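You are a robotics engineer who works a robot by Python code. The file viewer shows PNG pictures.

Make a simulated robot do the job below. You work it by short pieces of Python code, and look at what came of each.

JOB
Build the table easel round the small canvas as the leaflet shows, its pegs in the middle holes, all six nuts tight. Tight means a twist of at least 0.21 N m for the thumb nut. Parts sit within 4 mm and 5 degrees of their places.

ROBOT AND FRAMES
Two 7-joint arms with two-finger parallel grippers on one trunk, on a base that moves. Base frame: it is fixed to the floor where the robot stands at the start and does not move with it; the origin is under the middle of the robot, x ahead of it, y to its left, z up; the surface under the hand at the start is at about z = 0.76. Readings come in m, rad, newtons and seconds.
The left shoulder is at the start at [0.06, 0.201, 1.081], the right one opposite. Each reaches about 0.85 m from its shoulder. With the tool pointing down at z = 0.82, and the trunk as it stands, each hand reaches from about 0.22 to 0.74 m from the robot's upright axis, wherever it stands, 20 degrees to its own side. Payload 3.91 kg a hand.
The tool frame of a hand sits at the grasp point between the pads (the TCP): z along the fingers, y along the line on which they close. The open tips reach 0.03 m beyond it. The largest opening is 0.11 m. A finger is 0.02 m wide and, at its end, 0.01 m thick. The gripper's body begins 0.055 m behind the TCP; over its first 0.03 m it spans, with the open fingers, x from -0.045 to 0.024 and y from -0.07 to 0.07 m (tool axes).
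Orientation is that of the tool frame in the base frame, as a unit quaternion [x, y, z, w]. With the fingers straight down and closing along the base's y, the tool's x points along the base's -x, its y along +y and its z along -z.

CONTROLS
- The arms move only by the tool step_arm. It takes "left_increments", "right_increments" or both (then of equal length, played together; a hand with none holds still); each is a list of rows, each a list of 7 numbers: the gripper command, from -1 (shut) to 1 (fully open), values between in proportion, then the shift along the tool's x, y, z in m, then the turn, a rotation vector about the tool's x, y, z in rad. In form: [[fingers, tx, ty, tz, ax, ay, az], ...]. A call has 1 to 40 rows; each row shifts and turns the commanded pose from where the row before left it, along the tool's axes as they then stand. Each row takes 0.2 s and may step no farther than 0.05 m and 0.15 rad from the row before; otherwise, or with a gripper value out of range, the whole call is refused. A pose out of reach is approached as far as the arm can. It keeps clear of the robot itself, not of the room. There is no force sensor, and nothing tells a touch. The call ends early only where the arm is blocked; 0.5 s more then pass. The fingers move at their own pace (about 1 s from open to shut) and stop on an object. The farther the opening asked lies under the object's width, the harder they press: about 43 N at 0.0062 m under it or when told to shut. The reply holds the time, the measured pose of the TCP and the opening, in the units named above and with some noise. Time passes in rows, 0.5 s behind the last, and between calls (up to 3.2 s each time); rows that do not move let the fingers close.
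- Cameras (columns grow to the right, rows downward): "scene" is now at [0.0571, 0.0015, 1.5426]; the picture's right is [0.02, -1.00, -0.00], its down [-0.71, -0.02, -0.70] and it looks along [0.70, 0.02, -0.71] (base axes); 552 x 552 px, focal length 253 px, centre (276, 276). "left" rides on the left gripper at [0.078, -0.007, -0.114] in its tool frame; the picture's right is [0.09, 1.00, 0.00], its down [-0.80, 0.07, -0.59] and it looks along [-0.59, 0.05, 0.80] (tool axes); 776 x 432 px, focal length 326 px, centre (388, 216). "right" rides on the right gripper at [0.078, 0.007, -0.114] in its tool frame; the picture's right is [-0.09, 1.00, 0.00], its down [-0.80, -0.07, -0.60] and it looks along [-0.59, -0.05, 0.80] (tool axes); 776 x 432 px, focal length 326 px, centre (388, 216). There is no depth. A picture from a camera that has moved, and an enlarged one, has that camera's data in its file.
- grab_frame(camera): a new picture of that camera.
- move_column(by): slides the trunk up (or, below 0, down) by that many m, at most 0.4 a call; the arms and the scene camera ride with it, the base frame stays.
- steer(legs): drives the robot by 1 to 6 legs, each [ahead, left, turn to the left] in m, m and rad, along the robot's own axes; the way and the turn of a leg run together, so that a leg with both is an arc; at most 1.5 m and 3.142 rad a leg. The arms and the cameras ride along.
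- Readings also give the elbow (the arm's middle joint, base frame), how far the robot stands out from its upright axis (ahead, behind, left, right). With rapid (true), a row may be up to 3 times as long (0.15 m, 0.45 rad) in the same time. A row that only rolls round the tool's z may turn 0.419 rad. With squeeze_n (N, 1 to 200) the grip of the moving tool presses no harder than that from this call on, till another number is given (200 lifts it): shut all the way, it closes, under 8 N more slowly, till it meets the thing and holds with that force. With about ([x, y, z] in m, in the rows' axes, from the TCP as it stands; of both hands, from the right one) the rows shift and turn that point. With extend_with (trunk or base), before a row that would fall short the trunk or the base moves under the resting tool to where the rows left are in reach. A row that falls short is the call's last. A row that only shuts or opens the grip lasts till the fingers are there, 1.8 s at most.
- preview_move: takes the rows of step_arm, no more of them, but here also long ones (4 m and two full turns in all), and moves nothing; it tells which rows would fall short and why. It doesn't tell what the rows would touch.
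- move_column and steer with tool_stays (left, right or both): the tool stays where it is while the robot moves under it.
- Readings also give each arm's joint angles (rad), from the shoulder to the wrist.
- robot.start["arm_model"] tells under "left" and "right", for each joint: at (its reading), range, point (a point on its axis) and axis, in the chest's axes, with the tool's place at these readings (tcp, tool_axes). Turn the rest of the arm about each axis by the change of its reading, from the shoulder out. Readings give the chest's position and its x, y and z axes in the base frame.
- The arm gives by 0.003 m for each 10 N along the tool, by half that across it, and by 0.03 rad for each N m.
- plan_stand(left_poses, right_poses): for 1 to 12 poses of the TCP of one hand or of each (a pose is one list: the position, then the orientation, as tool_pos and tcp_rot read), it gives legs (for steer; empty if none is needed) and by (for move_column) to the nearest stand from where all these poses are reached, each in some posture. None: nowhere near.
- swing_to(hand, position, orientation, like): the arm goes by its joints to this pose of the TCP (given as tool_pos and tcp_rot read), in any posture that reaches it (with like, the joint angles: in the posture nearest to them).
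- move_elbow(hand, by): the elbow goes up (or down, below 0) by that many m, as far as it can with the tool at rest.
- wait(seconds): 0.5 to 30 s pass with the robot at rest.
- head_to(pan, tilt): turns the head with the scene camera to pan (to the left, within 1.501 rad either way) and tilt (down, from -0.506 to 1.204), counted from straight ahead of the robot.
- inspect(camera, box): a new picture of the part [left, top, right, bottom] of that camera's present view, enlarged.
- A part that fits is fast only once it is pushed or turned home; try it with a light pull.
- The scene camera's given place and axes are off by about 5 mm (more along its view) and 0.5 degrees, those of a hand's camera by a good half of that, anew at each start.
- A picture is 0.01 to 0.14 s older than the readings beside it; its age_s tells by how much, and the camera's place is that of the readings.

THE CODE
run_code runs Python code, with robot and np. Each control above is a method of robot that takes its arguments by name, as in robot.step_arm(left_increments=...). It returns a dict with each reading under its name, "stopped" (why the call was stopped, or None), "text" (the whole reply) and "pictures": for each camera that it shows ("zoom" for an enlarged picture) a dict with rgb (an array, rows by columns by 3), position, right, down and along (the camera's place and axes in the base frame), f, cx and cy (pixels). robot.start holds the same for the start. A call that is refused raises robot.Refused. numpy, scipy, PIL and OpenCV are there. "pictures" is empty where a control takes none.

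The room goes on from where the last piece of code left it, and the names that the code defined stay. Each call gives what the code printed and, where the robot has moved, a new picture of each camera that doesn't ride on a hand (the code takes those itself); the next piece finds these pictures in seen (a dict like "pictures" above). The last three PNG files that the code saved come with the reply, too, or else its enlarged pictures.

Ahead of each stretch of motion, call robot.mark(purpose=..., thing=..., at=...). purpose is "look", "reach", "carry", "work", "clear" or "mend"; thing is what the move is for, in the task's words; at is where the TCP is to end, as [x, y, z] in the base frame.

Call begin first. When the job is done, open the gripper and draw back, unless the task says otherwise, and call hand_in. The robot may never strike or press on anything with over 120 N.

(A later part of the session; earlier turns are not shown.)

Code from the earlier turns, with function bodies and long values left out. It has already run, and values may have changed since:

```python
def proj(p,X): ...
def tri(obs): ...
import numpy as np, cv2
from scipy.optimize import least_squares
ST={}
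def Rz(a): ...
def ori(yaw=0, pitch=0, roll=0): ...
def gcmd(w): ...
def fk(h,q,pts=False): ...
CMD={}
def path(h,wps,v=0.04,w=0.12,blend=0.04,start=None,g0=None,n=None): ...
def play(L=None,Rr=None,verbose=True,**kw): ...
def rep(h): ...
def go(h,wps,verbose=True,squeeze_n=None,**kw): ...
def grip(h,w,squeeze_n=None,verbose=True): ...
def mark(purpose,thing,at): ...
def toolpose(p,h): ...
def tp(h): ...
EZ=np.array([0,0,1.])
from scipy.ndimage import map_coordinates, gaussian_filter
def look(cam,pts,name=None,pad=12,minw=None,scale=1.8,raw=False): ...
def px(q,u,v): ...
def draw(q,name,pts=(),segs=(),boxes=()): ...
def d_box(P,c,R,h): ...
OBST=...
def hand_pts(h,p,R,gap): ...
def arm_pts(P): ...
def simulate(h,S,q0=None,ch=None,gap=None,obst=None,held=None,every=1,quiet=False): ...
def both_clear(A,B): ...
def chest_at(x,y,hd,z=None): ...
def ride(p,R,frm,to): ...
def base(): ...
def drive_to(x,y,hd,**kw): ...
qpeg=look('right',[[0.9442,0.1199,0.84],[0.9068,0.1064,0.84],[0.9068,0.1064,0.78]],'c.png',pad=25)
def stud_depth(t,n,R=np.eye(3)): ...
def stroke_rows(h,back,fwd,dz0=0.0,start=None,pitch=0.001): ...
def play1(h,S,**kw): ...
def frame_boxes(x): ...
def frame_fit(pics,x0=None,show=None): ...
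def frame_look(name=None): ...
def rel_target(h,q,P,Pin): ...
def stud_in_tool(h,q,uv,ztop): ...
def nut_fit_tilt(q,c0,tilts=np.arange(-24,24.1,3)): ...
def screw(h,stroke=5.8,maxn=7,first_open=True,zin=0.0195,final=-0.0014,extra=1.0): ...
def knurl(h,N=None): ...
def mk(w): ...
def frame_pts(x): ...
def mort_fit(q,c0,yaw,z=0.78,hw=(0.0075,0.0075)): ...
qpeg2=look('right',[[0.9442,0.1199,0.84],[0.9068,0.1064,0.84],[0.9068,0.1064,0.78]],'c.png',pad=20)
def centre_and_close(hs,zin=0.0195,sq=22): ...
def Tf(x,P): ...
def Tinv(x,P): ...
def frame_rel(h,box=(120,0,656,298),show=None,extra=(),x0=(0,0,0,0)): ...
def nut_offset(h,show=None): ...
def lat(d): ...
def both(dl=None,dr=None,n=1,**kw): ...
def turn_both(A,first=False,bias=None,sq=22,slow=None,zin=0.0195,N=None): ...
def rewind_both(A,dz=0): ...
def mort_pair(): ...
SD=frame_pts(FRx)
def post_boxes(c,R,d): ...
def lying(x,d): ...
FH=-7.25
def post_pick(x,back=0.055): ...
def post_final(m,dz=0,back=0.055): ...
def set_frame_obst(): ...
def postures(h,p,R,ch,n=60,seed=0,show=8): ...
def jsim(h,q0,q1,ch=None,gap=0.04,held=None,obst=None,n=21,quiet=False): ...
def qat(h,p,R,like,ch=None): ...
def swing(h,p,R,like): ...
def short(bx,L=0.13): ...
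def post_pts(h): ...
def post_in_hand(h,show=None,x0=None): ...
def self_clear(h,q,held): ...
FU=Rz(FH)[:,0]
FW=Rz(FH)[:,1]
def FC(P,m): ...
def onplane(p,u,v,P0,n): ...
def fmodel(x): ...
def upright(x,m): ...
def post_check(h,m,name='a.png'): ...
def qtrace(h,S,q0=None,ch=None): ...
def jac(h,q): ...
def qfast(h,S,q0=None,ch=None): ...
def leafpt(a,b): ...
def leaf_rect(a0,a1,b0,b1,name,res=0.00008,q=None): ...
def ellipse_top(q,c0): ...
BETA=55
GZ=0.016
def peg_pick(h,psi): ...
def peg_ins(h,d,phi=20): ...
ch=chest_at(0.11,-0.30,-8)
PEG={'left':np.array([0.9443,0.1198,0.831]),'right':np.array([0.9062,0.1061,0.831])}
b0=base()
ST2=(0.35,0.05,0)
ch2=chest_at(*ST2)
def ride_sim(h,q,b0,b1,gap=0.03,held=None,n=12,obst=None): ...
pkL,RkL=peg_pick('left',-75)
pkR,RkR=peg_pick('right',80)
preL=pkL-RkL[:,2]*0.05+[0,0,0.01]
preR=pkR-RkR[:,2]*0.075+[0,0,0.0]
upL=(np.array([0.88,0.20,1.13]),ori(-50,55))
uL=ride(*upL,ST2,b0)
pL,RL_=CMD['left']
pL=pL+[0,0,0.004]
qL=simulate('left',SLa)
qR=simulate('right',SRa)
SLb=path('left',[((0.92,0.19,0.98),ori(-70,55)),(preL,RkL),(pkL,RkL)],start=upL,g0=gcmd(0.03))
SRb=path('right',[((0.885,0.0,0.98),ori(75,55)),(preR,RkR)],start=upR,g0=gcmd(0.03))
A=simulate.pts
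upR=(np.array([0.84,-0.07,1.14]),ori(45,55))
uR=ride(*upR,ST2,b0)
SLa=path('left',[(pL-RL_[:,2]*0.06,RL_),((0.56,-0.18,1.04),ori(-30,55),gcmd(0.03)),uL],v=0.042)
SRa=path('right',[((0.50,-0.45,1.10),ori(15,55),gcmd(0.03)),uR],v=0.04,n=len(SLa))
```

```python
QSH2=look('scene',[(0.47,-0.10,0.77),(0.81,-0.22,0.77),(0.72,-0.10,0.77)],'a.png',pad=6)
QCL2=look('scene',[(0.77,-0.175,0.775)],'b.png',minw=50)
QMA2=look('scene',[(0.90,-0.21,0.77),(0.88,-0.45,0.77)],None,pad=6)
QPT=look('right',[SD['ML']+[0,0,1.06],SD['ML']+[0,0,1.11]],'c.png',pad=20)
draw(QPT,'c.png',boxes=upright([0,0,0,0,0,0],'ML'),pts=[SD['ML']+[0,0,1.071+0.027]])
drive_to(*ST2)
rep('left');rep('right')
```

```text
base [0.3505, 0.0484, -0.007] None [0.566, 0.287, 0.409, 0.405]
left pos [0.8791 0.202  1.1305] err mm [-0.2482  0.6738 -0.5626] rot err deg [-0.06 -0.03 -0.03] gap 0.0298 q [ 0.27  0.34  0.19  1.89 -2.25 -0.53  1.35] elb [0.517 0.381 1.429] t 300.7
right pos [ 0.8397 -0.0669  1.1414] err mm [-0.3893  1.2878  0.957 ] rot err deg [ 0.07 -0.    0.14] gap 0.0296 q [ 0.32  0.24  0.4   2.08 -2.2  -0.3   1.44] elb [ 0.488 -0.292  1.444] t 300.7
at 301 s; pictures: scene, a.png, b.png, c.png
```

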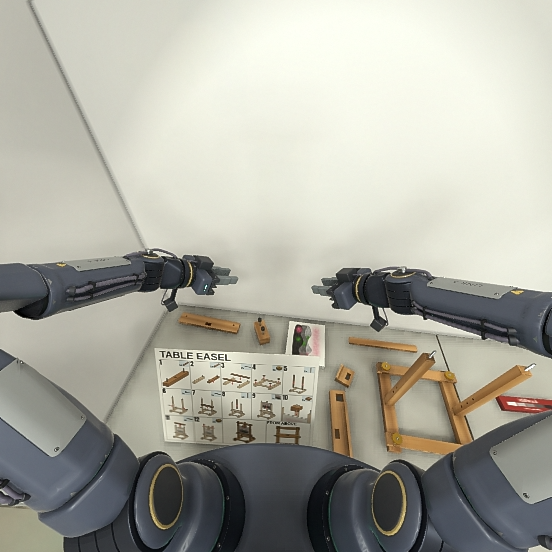

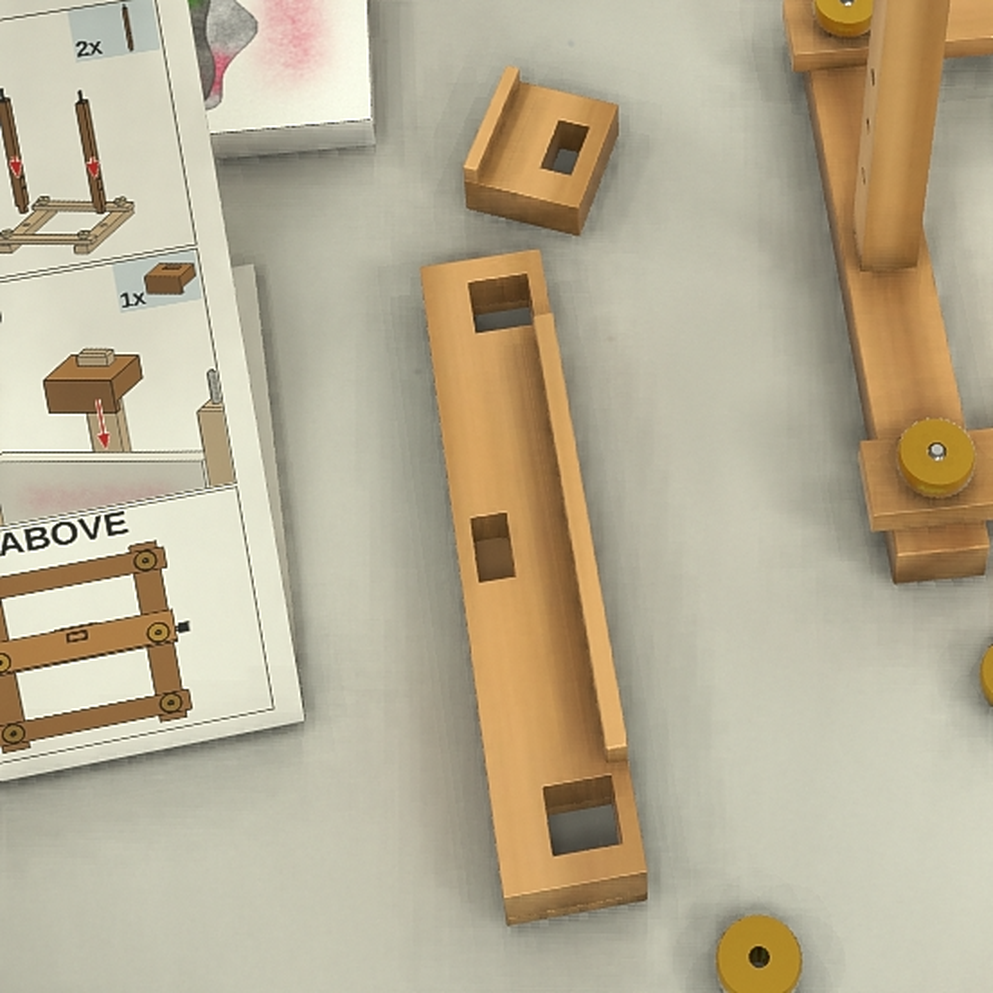

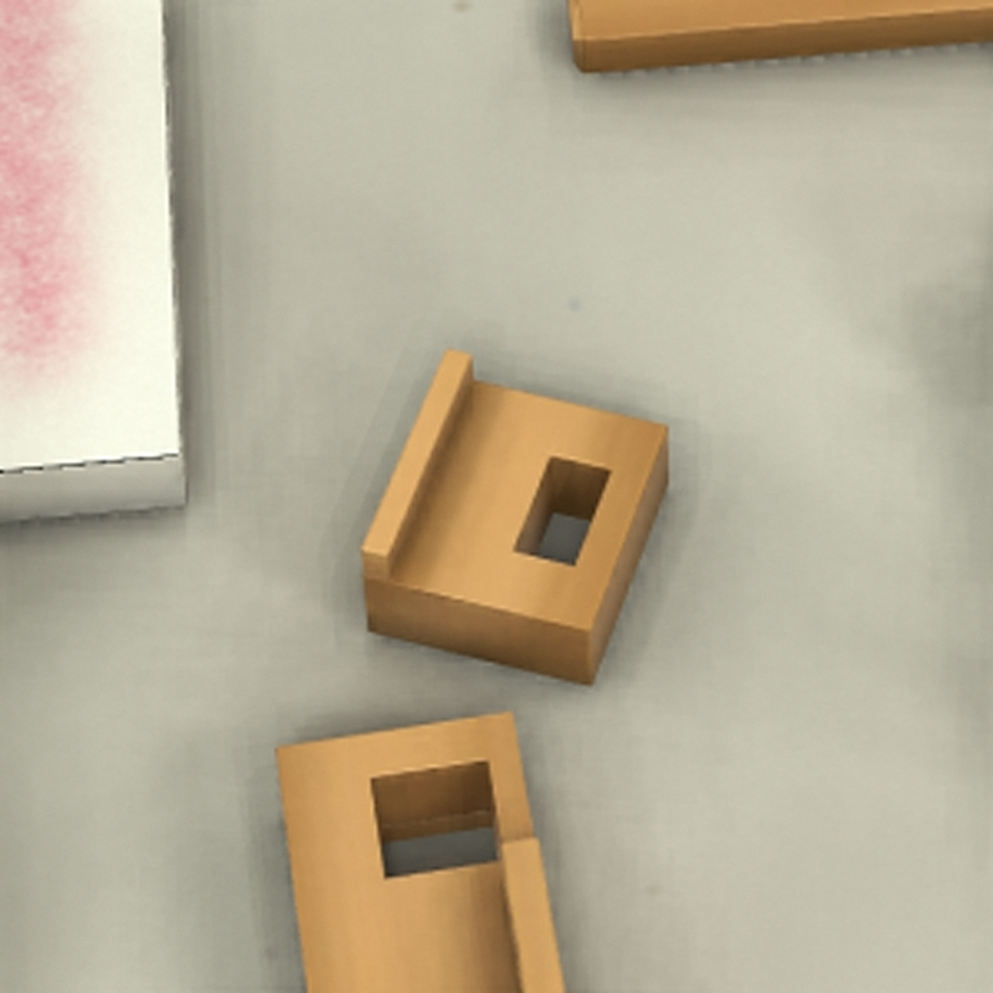

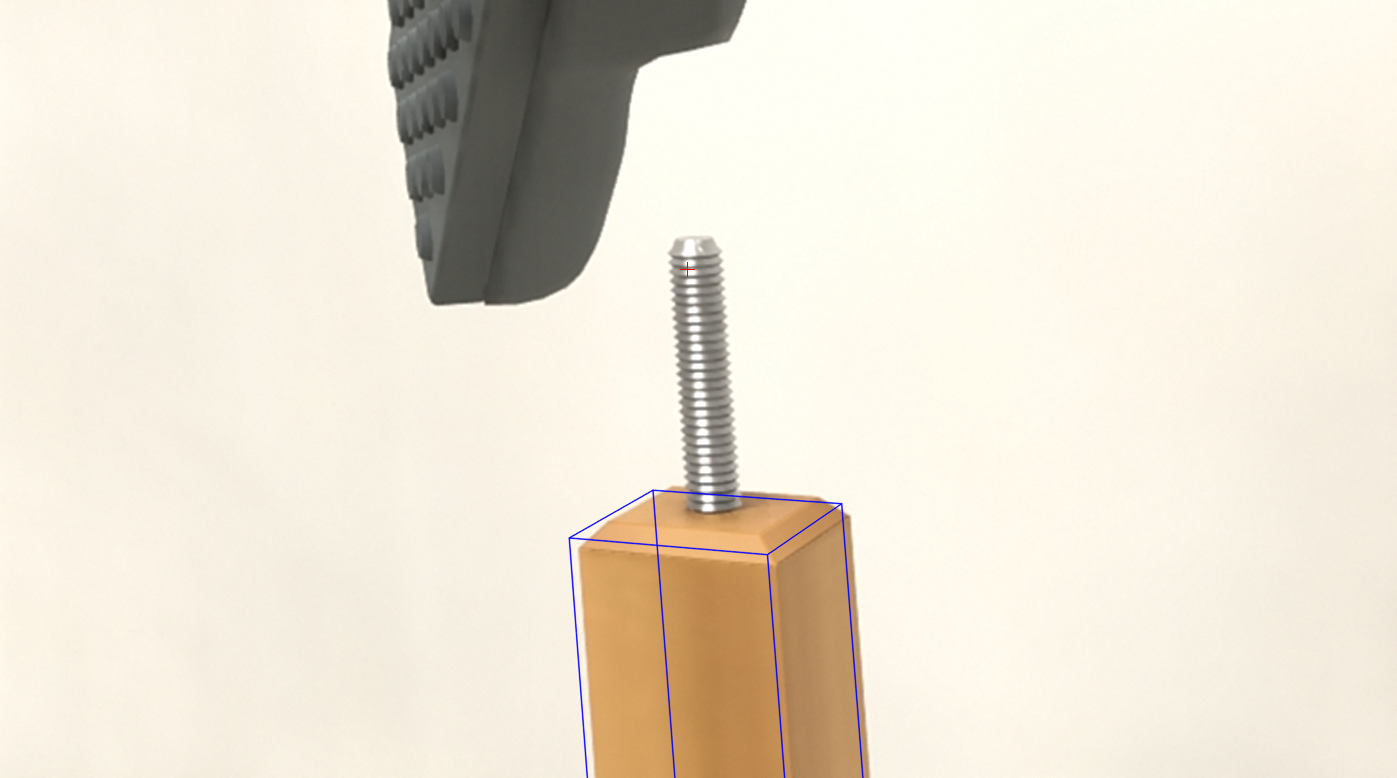

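```python
QPG=look('scene',[PEG['left'],PEG['right']],'a.png',minw=60)
QBAR3=look('scene',[(0.9958,0.45,0.77),(0.9579,0.20,0.77)],'b.png',pad=8)
QCV3=look('scene',[(0.797,-0.13,0.775),(0.98,0.03,0.775),(0.73,-0.2,0.77)],'c.png',pad=8)
QSH3=look('scene',[(0.55,-0.10,0.77),(0.81,-0.22,0.77),(0.72,-0.10,0.77)],None,pad=6)
QCL3=look('scene',[(0.77,-0.175,0.775)],None,minw=50)
QMA3=look('scene',[(0.90,-0.21,0.77),(0.88,-0.45,0.77)],None,pad=6)
SLb=path('left',[((0.92,0.19,0.98),ori(-70,55)),(preL,RkL)],v=0.038);SRb=path('right',[((0.885,0.0,0.98),ori(75,55)),(preR,RkR)],v=0.038)
qL2=simulate('left',SLb);A=simulate.pts;qR2=simulate('right',SRb);print(both_clear(A,simulate.pts))
print(qfast('left',SLb)[1][-1],qfast('right',SRb)[1][-1])
```

```text
left n 9 ik err 0.0 q end [ 0.38  1.13  0.18  1.38 -2.41 -0.73  0.91] min margin [1.87 0.92 2.35 0.78 0.45 1.28 1.69] elb [0.698 0.405 1.235] | near: {'hand-pegs': (19, 8)}
right n 10 ik err 0.0 q end [ 0.29  1.19  0.34  1.51 -2.48 -0.51  0.95] min margin [1.86 0.87 2.1  0.59 0.38 1.5  1.62] elb [ 0.713 -0.282  1.229] | near: {'arm-postL': (41, 9), 'hand-pegs': (35, 9)}
(82, 9)
[0.6986 0.4038 1.2354] [ 0.7129 -0.2813  1.2297]
at 301 s; pictures: a.png, b.png, c.png
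```

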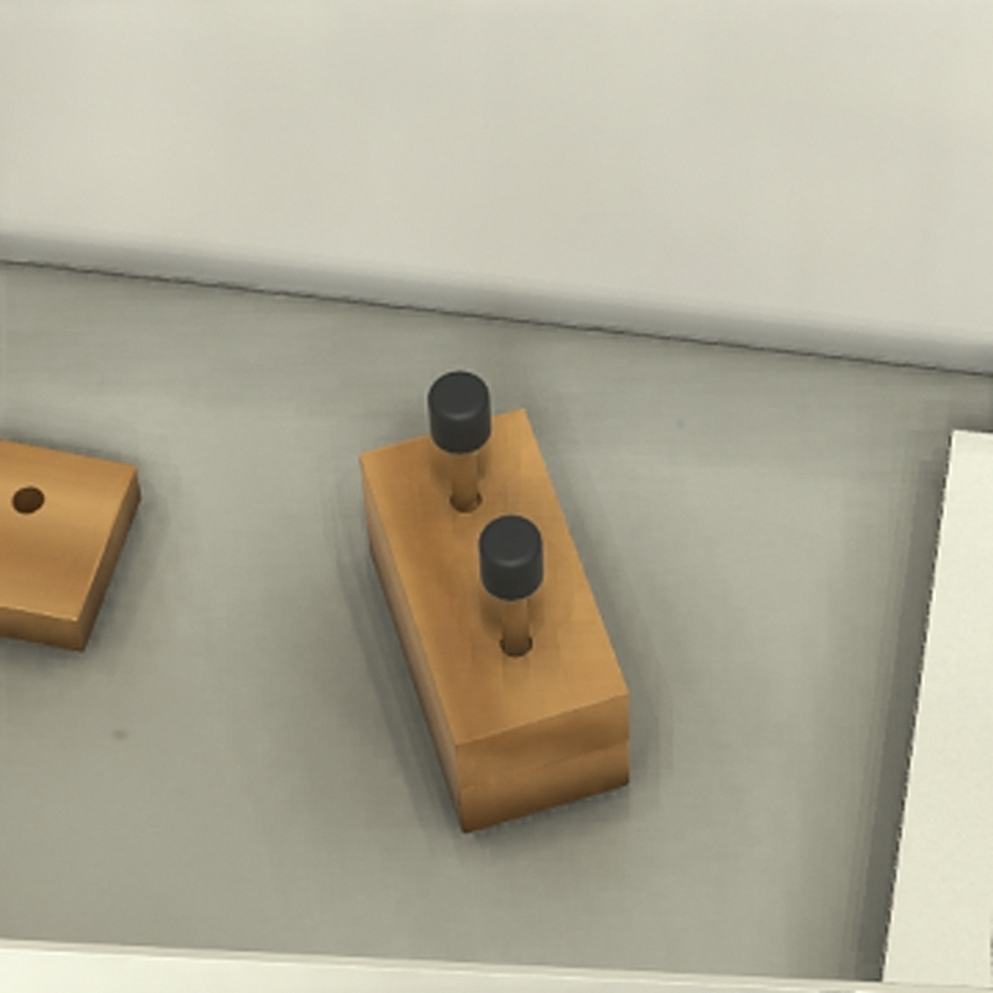

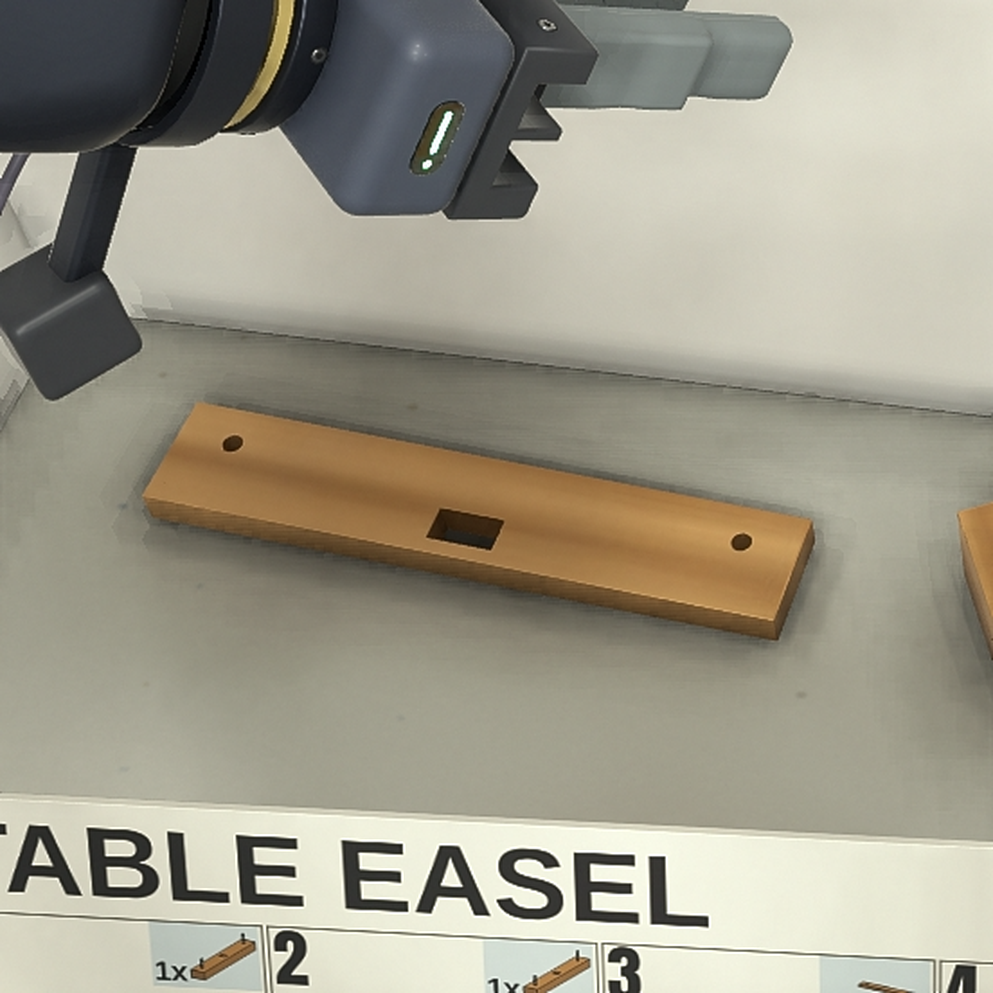

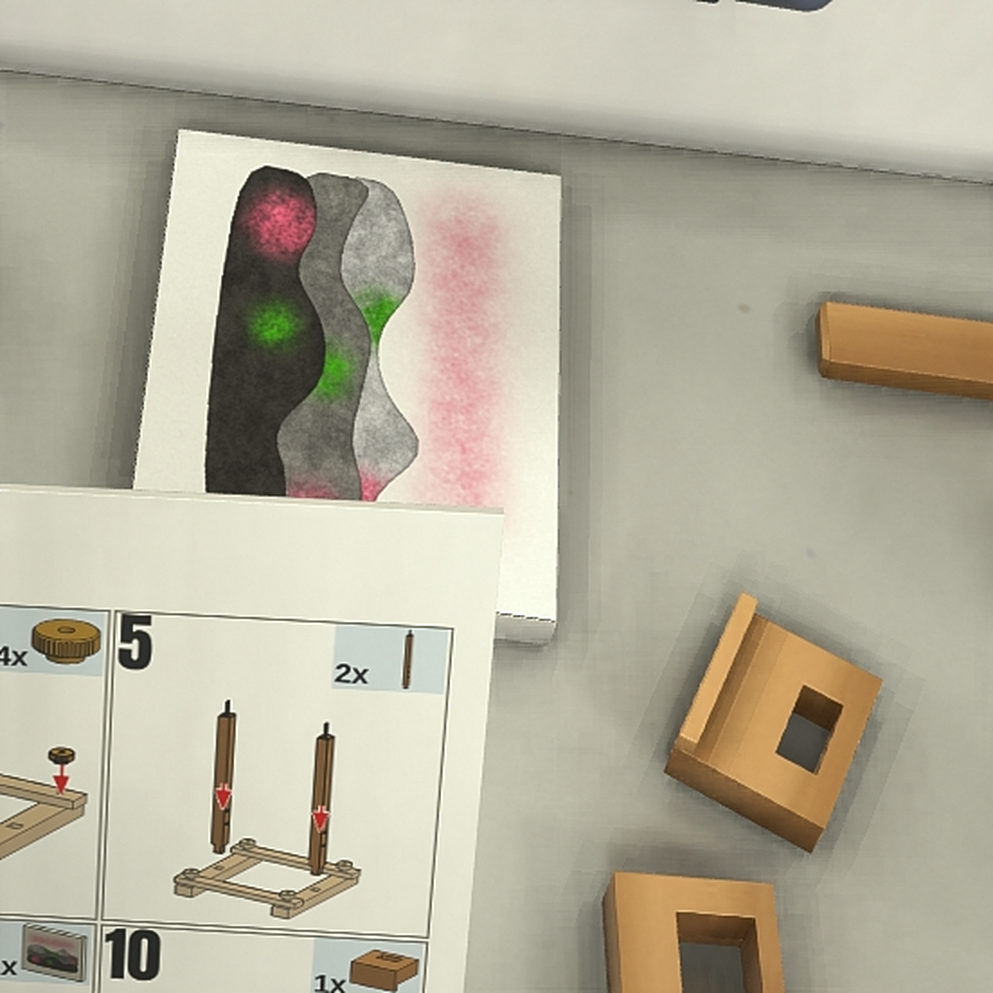

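```python
OBST['postL']=(np.r_[SD['ML'][:2],0.78+0.161],Rz(FH),np.array([0.011,0.011,0.161]));OBST['postR']=(np.r_[SD['MR'][:2],0.78+0.161],Rz(FH),np.array([0.011,0.011,0.161]))
for psi in(80,70,60):
    pk,Rk=peg_pick('right',psi);pre=pk-Rk[:,2]*0.075
    S=path('right',[((0.885,0.0,0.98),ori(psi-5,55)),(pre,Rk),(pk,Rk)],v=0.038);print(psi);simulate('right',S)
pkR,RkR=peg_pick('right',80);preR=pkR-RkR[:,2]*0.075
qq=qat('right',preR,RkR,[-0.2,1.25,-0.25,1.45,-1.75,-0.8,0.75]);print(qq.round(2));jsim('right',ST['right_joint angles'],qq,gap=0.03)
simulate('right',path('right',[(pkR,RkR)],start=(preR,RkR)),qq)
```

```text
80
right n 12 ik err 0.0 q end [ 0.2   1.37  0.36  1.37 -2.46 -0.43  0.95] min margin [1.86 0.69 2.11 0.59 0.39 1.5  1.62] elb [ 0.737 -0.239  1.182] | near: {'arm-postL': (27, 11), 'hand-pegs': (-19, 11)}
70
right n 12 ik err 0.0 q end [ 0.3   1.39  0.51  1.49 -2.33 -0.17  0.82] min margin [1.82 0.67 2.03 0.59 0.53 1.72 1.62] elb [ 0.729 -0.269  1.163] | near: {'arm-postL': (-1, 11), 'hand-pegs': (-16, 11)}
60
right n 12 ik err 0.0 q end [ 0.47  1.51  0.76  1.59 -2.48  0.16  0.86] min margin [1.65 0.55 1.78 0.58 0.38 1.73 1.62] elb [ 0.713 -0.304  1.107] | near: {'arm-leaflet': (39, 8), 'arm-postL': (-58, 11), 'hand-pegs': (-15, 11)}
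[-0.12  1.17 -0.27  1.51 -1.78 -0.86  0.6 ]
right swing mid [ 0.89  -0.022  1.027] zmin 0.883 | near: {'hand-pegs': (35, 20)}
right n 4 ik err 0.0 q end [-0.17  1.34 -0.21  1.37 -1.71 -0.78  0.61] min margin [2.08 0.72 2.31 1.16 1.09 1.16 2.39] elb [ 0.737 -0.128  1.232] | near: {'hand-pegs': (-19, 3)}
at 301 s; pictures: none, as the robot has not moved
```

```python
swing('right',preR,RkR,qq)
mark('reach','peg',pkL)
play(SLb,None)
qL_=look('left',[PEG['left']+[0,0,0.01],PEG['right']-[0,0,0.04]],'l.png',pad=30)
qR_=look('right',[PEG['left']+[0,0,0.01],PEG['right']-[0,0,0.04]],'r.png',pad=30)
draw(qL_,'l.png',pts=[PEG['left'],PEG['right']]);draw(qR_,'r.png',pts=[PEG['left'],PEG['right']])
```

```text
right pos [0.8931 0.0331 0.8836] err mm [-0.1558  0.4104  0.4045] rot err deg [-0.22  0.15 -0.09] gap 0.0296 q [-0.12  1.18 -0.26  1.51 -1.79 -0.85  0.62] elb [ 0.718 -0.165  1.273] t 303.5
left pos [0.9298 0.1689 0.879 ] err mm [-0.5072 -3.1218  0.144 ] rot err deg [-0.06 -0.09 -0.02] gap 0.0298 q [ 0.37  1.14  0.17  1.38 -2.39 -0.74  0.89] elb [0.695 0.4   1.24 ] t 306.3
at 306 s; pictures: scene, l.png, r.png
```

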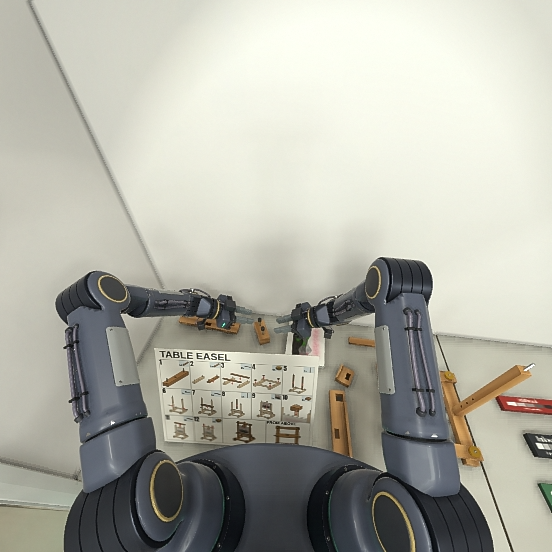

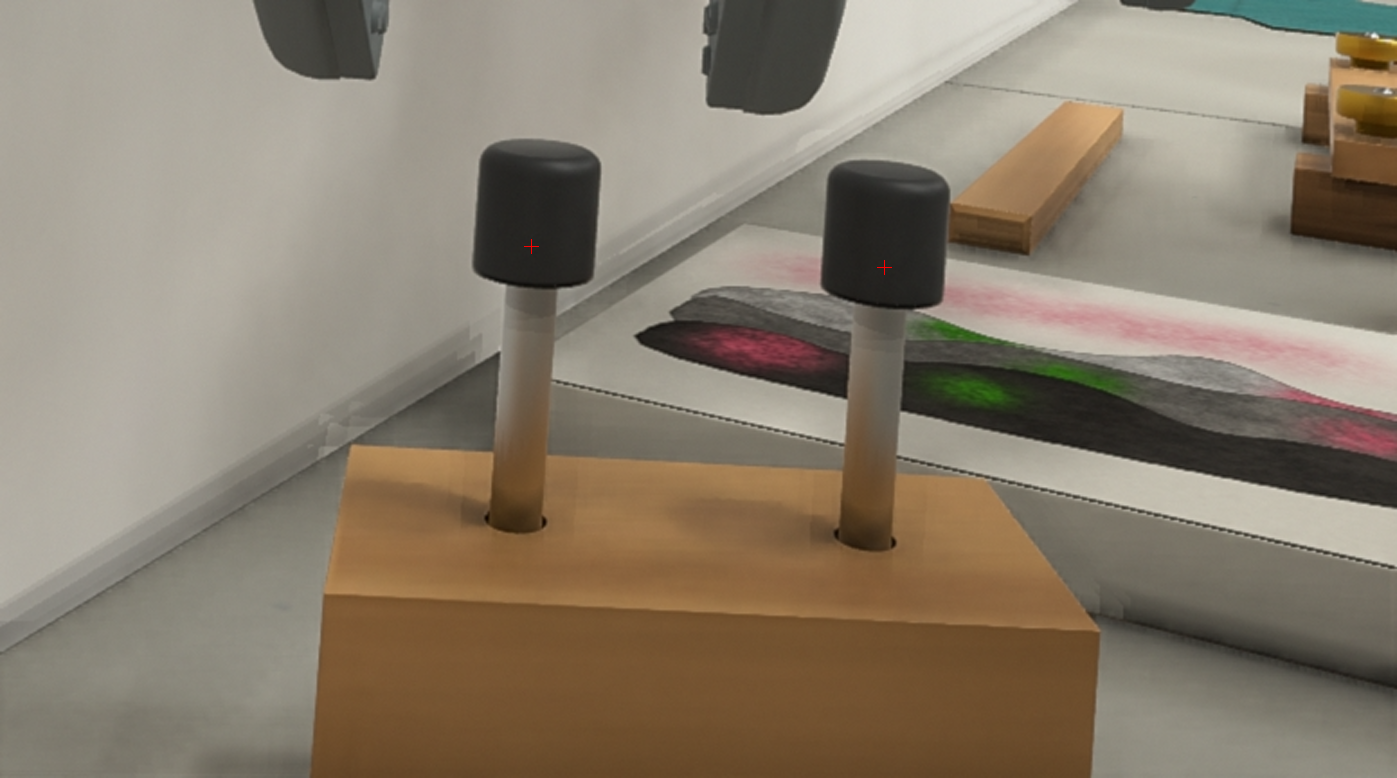

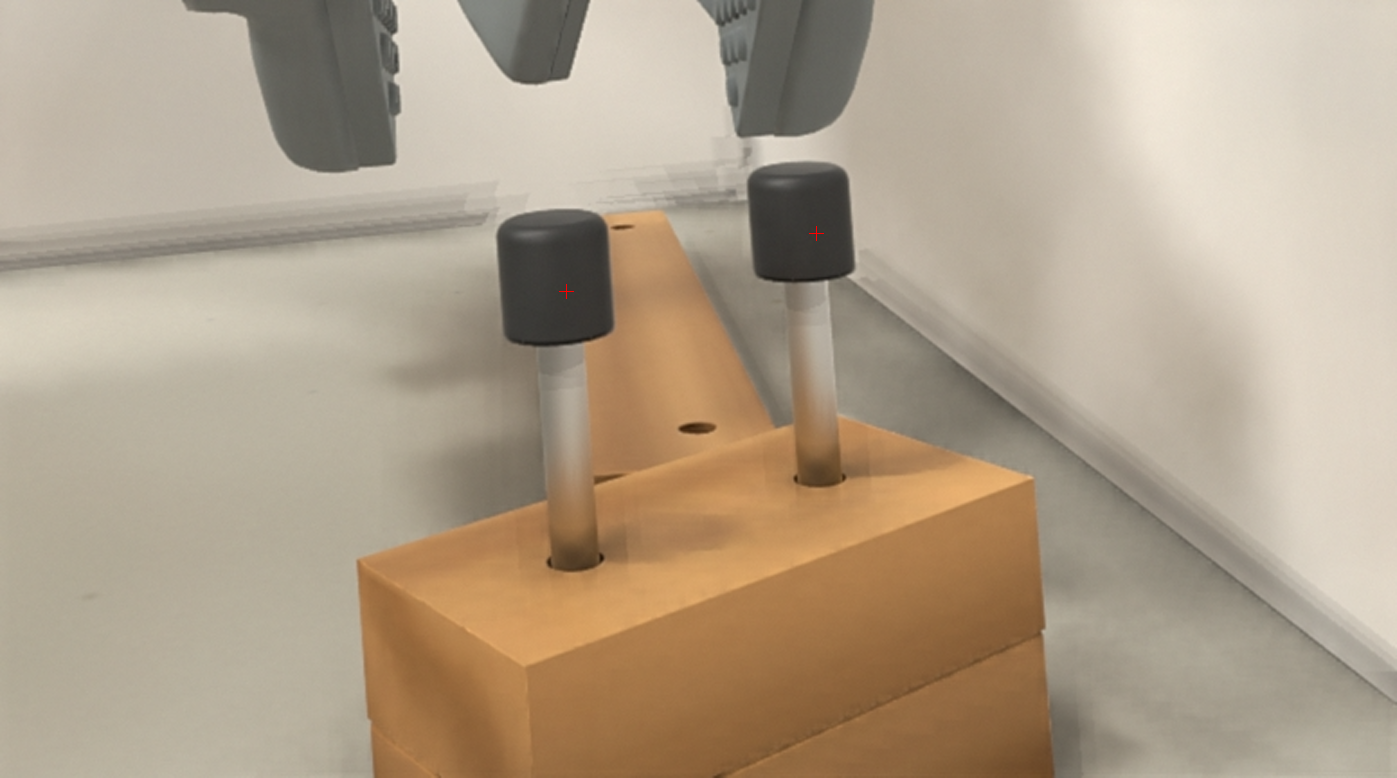

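```python
def head_contour(q,c,thr=None):
    a=np.asarray(q['rgb']).astype(np.float32).max(2);uv=proj(q,c);k=4
    a=cv2.resize(gaussian_filter(a,0.5),None,fx=k,fy=k,interpolation=cv2.INTER_CUBIC)
    n,lab=cv2.connectedComponents(cv2.morphologyEx((a<(thr or 95)).astype(np.uint8),cv2.MORPH_OPEN,np.ones((13,13),np.uint8)));m=(lab==lab[int(uv[1]*k),int(uv[0]*k)]).astype(np.uint8)
    cs=max(cv2.findContours(m,cv2.RETR_EXTERNAL,cv2.CHAIN_APPROX_NONE)[0],key=len)[:,0];return (cs+0.5)/k
def revolve(c,ax,prof,n=72):
    ax=np.array(ax)/np.linalg.norm(ax);e1=np.cross(ax,[0.3,0.5,0.8]);e1/=np.linalg.norm(e1);e2=np.cross(ax,e1);t=np.linspace(0,2*np.pi,n,endpoint=False)
    return np.vstack([c+s*ax+r*(np.outer(np.cos(t),e1)+np.outer(np.sin(t),e2)) for s,r in prof])
def head_prof(r=0.007,H=0.014,f=0.002,f2=0.001):
    t=np.linspace(0,np.pi/2,6);return [(-H/2+f-f*np.sin(a),r-f+f*np.cos(a)) for a in t]+[(H/2-f2+f2*np.sin(a),r-f2+f2*np.cos(a)) for a in t]
DIRS=np.array([[np.cos(a),np.sin(a)] for a in np.linspace(0,2*np.pi,36,endpoint=False)])
def head_res(q,cont,c,ax,prof): return (proj(q,revolve(c,ax,prof))@DIRS.T).max(0)-(cont@DIRS.T).max(0)
CT={(n,k):head_contour(q,PEG[k]+[0,0,0.003]) for n,q in(('L',qL_),('R',qR_),('S',QPG)) for k in PEG}
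PQ={'L':qL_,'R':qR_,'S':QPG}
def f(x):
    return np.concatenate([head_res(PQ[n],CT[n,k],x[0:3] if k=='left' else x[3:6],[0,0,-1],head_prof(*x[6:10])) for n,k in CT])
s=least_squares(f,np.r_[PEG['left'],PEG['right'],0.007,0.014,0.002,0.001],x_scale=0.001);print(s.x.round(5),np.abs(s.fun).mean())
for n,k in CT:
    def g(x): return head_res(PQ[n],CT[n,k],x[:3],[0,0,-1],head_prof(0.007,x[3],x[4],x[5]))
    s=least_squares(g,np.r_[PEG[k],0.014,0.002,0.001],x_scale=0.001);print(n,k,s.x.round(5),np.abs(s.fun).mean().round(2))
```

```text
[0.9431 0.1212 0.8323 0.9041 0.1066 0.8325 0.008  0.0161 0.0015 0.0067] 4.375415003071009
L left [0.9432 0.1216 0.8331 0.0184 0.0023 0.008 ] 0.78
L right [ 0.9051  0.0839  0.8283  0.0068 -0.0062 -0.005 ] 4.35
R left [0.9479 0.1355 0.8291 0.0139 0.0004 0.0002] 0.21
R right [0.9077 0.1192 0.8297 0.014  0.0008 0.0002] 0.23
S left [ 0.9766  0.1264  0.7855  0.014  -0.0001  0.0005] 0.07
S right [0.9345 0.1114 0.7891 0.015  0.0004 0.0013] 0.07
at 306 s; pictures: none, as the robot has not moved
```

```python
def head_fit(q,c0,ax=(0,0,-1),prof=None,free=None,show=None,rad=(10,4,2),mask=None,sig=0.01):
    prof=prof or HP;lum=gaussian_filter(np.asarray(q['rgb']).astype(np.float32).max(2),0.6);c=np.array(c0,float)
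    for R_ in rad:
        P=revolve(c,ax,prof,n=90);uv=proj(q,P);hull=cv2.convexHull(uv.astype(np.float32))[:,0];L=np.linalg.norm(np.roll(hull,-1,0)-hull,axis=1);cum=np.r_[0,np.cumsum(L)];ob=[];cen=hull.mean(0)
        for s in np.linspace(0,cum[-1],80,endpoint=False):
            i=np.searchsorted(cum,s,side='right')-1;d=(hull[(i+1)%len(hull)]-hull[i])/L[i];u=hull[i]+d*(s-cum[i]);n=np.array([d[1],-d[0]]);n*=np.sign(n@(u-cen))
            t=np.arange(-R_-3,R_+3.01,0.25);pr=map_coordinates(lum,[u[1]+t*n[1]-.5,u[0]+t*n[0]-.5],order=1,mode='nearest');g=gaussian_filter(np.gradient(pr),1.5);gi=g.copy();gi[np.abs(t)>R_]=-9;j=int(np.argmax(gi))
            if abs(t[j])>=R_ or pr[j+10]-pr[j-10]<30 or pr[j-10]>90: continue
            w=np.clip(g[j-6:j+7]-0.4*g[j],0,None);ob.append((*n,*(u+n*(w@t[j-6:j+7])/w.sum())))
        ob=np.array(ob)
        def f(x): return np.r_[(proj(q,revolve(x,ax,prof,n=90))@ob[:,:2].T).max(0)-(ob[:,:2]*ob[:,2:]).sum(1),(x-c0)/sig]
        s=least_squares(f,c,x_scale=0.001,loss='soft_l1',f_scale=0.3);c=s.x
    head_fit.res=np.median(np.abs(s.fun[:-3]));head_fit.n=len(ob);head_fit.ob=ob;return c
HP=head_prof(0.0075,0.015,0.0015,0.0008)
for n,q in PQ.items():
    for k in PEG:
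        c=head_fit(q,PEG[k]+[-0.001,0.001,0.002]);print(n,k,c.round(4),round(head_fit.res,2),head_fit.n)
        if n!='S':
            h='left' if n=='L' else 'right';a,A=toolpose(q['raw'],h);print('    in tool',(A.T@(c-a)).round(4))
```

```text
L left [0.9491 0.103  0.8308] 0.12 69
    in tool [-0.0006  0.0014  0.0851]
L right [0.9082 0.0883 0.8309] 0.25 80
    in tool [-0.0028 -0.0419  0.088 ]
R left [0.9504 0.1422 0.828 ] 0.09 65
    in tool [-0.0239 -0.0383  0.1278]
R right [0.9093 0.1269 0.8281] 0.11 65
    in tool [-0.0111 -0.0005  0.1097]
S left [0.9951 0.1288 0.7592] 0.08 80
S right [0.9537 0.1135 0.7599] 0.06 80
at 306 s; pictures: none, as the robot has not moved
```

```python
OB={}
for n,q in PQ.items():
    for k in PEG:
        c=head_fit(q,PEG[k]+[-0.001,0.001,0.002]);OB[n,k]=head_fit.ob
def f(x):
    r=[]
    for (n,k),ob in OB.items():
        c=(x[0:3] if k=='left' else x[3:6])+{'L':x[10:13],'R':x[13:16],'S':np.zeros(3)}[n]
        r.append((proj(PQ[n],revolve(c,(0,0,-1),head_prof(*x[6:10]),n=90))@ob[:,:2].T).max(0)-(ob[:,:2]*ob[:,2:]).sum(1))
    return np.r_[np.concatenate(r),x[10:16]/0.001*0.5]
s=least_squares(f,np.r_[PEG['left'],PEG['right'],0.007,0.014,0.002,0.001,np.zeros(6)],x_scale=0.001,loss='soft_l1',f_scale=0.3);print(s.x.round(5),np.median(np.abs(s.fun)))
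xs=s.x;HP=head_prof(*xs[6:10])
for n,q in PQ.items():
    for k in PEG:
        c=head_fit(q,PEG[k]+[-0.001,0.001,0.002]);print(n,k,c.round(4),round(head_fit.res,2),head_fit.n)
print(tri([px(qL_,516,521),px(qR_,820,479),px(QPG,466,501)]),tri([px(qL_,865,539),px(qR_,575,561),px(QPG,516,645)]))
```

```text
[ 0.9433  0.1219  0.8347  0.906   0.1081  0.8347  0.0068  0.0139  0.0019  0.0004  0.0005 -0.0018  0.0005 -0.0009 -0.0016 -0.0016] 0.10037782005122153
L left [0.9436 0.1208 0.8341] 0.08 38
L right [0.9064 0.1065 0.8353] 0.09 80
R left [0.9425 0.1206 0.833 ] 0.08 64
R right [0.905  0.1066 0.8331] 0.08 64
S left [0.9443 0.1221 0.8333] 0.06 80
S right [0.9064 0.1081 0.8341] 0.06 80
(array([0.9431, 0.1212, 0.7992]), [0.0015, 0.0016, 0.0008]) (array([0.9057, 0.1074, 0.7993]), [0.0015, 0.0016, 0.0009])
at 306 s; pictures: none, as the robot has not moved
```

```python
cL=head_fit(qL_,PEG['left']+[0,0,0.003]);GIN=np.array([0,0,GZ])
tL=rel_target('left',qL_,cL,GIN)
S=path('left',[(tL-RkL[:,2]*0.025,RkL,gcmd(0.024)),(tL,RkL,None,0.012)],blend=0.015,v=0.02)
play(S,None)
qL1=look('left',[cL+[0,0,0.012],cL-[0,0,0.04]],'l.png',pad=20)
c=head_fit(qL1,cL);a,A=toolpose(qL1['raw'],'left');print(c,head_fit.res,head_fit.n,'in tool',(A.T@(c-a)).round(4))
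qR1=look('right',[cL+[0,0,0.012],cL-[0,0,0.04]],'r.png',pad=20)
```

```text
left pos [0.9393 0.1332 0.8441] err mm [-1.6691 -1.7562 -0.1281] rot err deg [0.04 0.03 0.01] gap 0.0237 q [ 0.34  1.26  0.19  1.3  -2.38 -0.67  0.88] elb [0.715 0.378 1.204] t 307.6
[0.9435 0.1189 0.8355] 0.2625769143558614 80 in tool [0.0001 0.0003 0.0167]
at 308 s; pictures: scene, l.png, r.png
```

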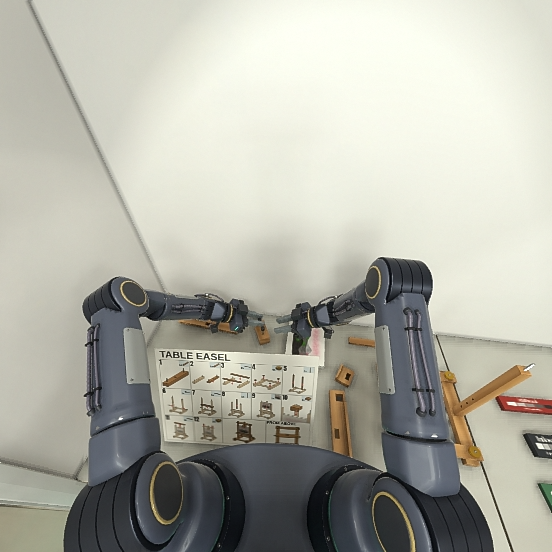

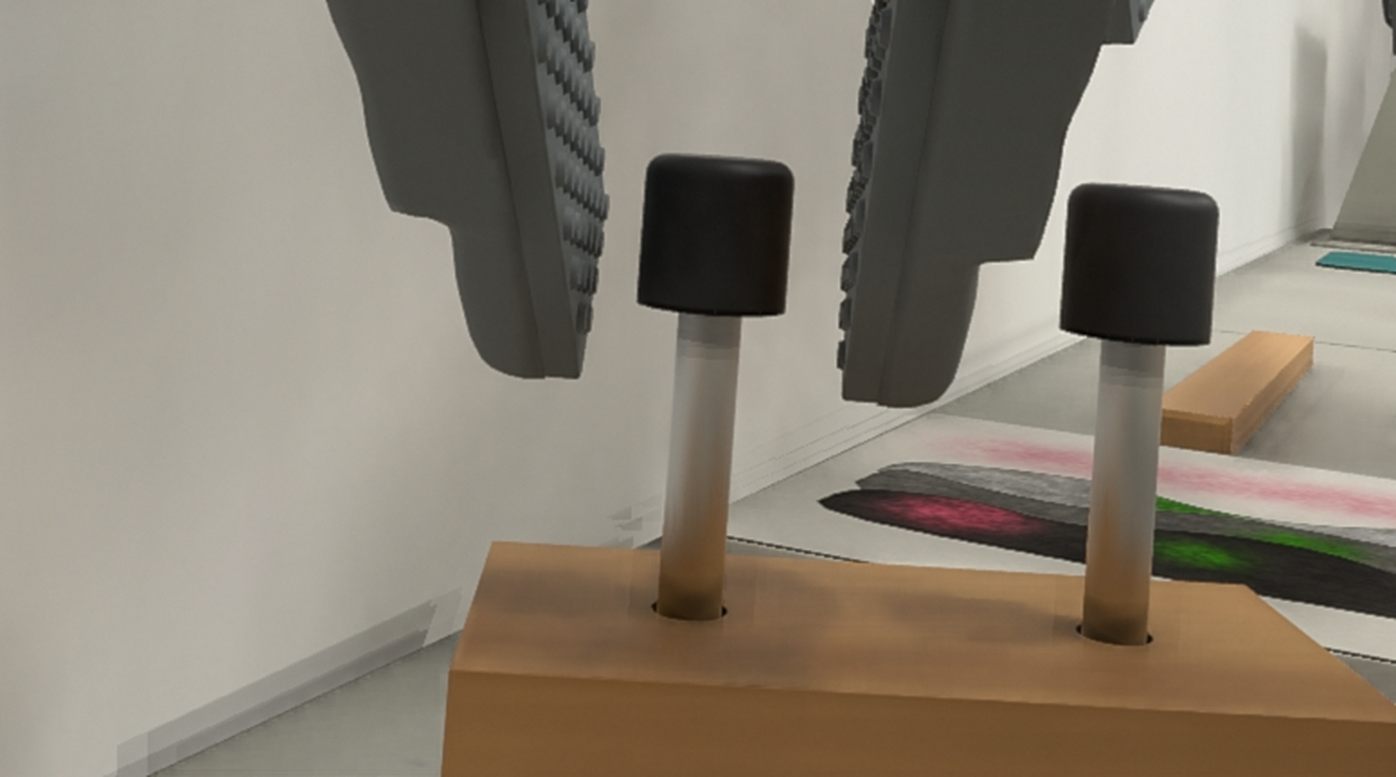

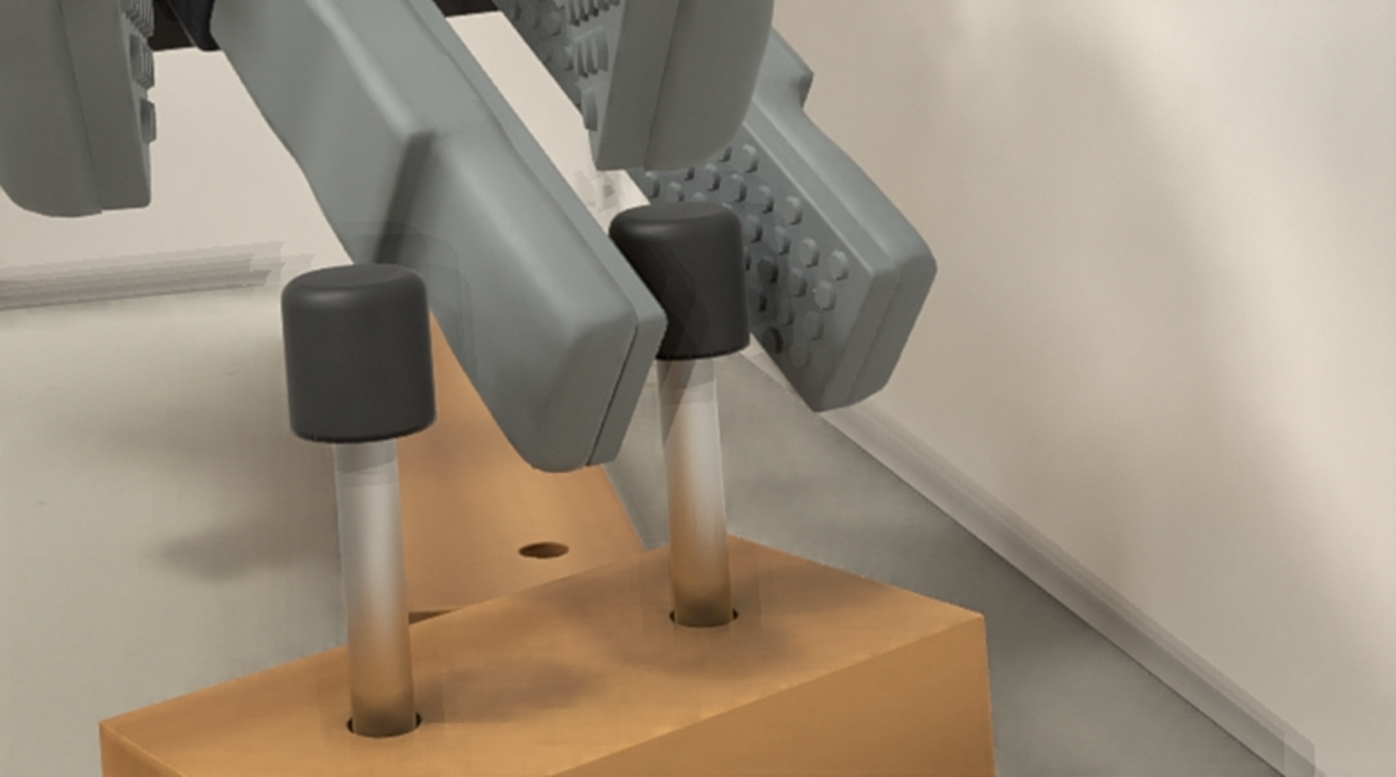

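```python
PGIN={'left':A.T@(c-a)}
grip('left',0,squeeze_n=22)
qL2=look('left',[cL+[0,0,0.012],cL-[0,0,0.04]],'a.png',pad=20)
mark('carry','peg',peg_ins('left',0.033)[0])
go('left',[(CMD['left'][0]+[0,0,0.04],)],v=0.012,blend=0.01)
def peg_pts(h):
    a,A=tp(h);ax=np.array([0.819,0,0.574]);return [a+A@(GIN-ax*0.012),a+A@(GIN+ax*0.065)]
qL3=look('left',peg_pts('left'),'l.png',pad=15)
qR3=look('right',peg_pts('left'),'r.png',pad=15)
qS3=look('scene',peg_pts('left'),'b.png',minw=50)
```

```text
left pos [0.9391 0.1331 0.8446] err mm [-1.8691 -1.8562  0.3719] rot err deg [-0.17 -0.33 -0.1 ] gap 0.0123 q [ 0.34  1.26  0.19  1.3  -2.38 -0.67  0.88] elb [0.715 0.378 1.204] t 308.9
left pos [0.9389 0.133  0.8836] err mm [-2.0691 -1.9562 -0.6281] rot err deg [-0.07 -0.28 -0.21] gap 0.0123 q [ 0.31  1.16  0.19  1.36 -2.38 -0.68  0.93] elb [0.707 0.384 1.236] t 310.3
at 310 s; pictures: scene, l.png, r.png, b.png
```

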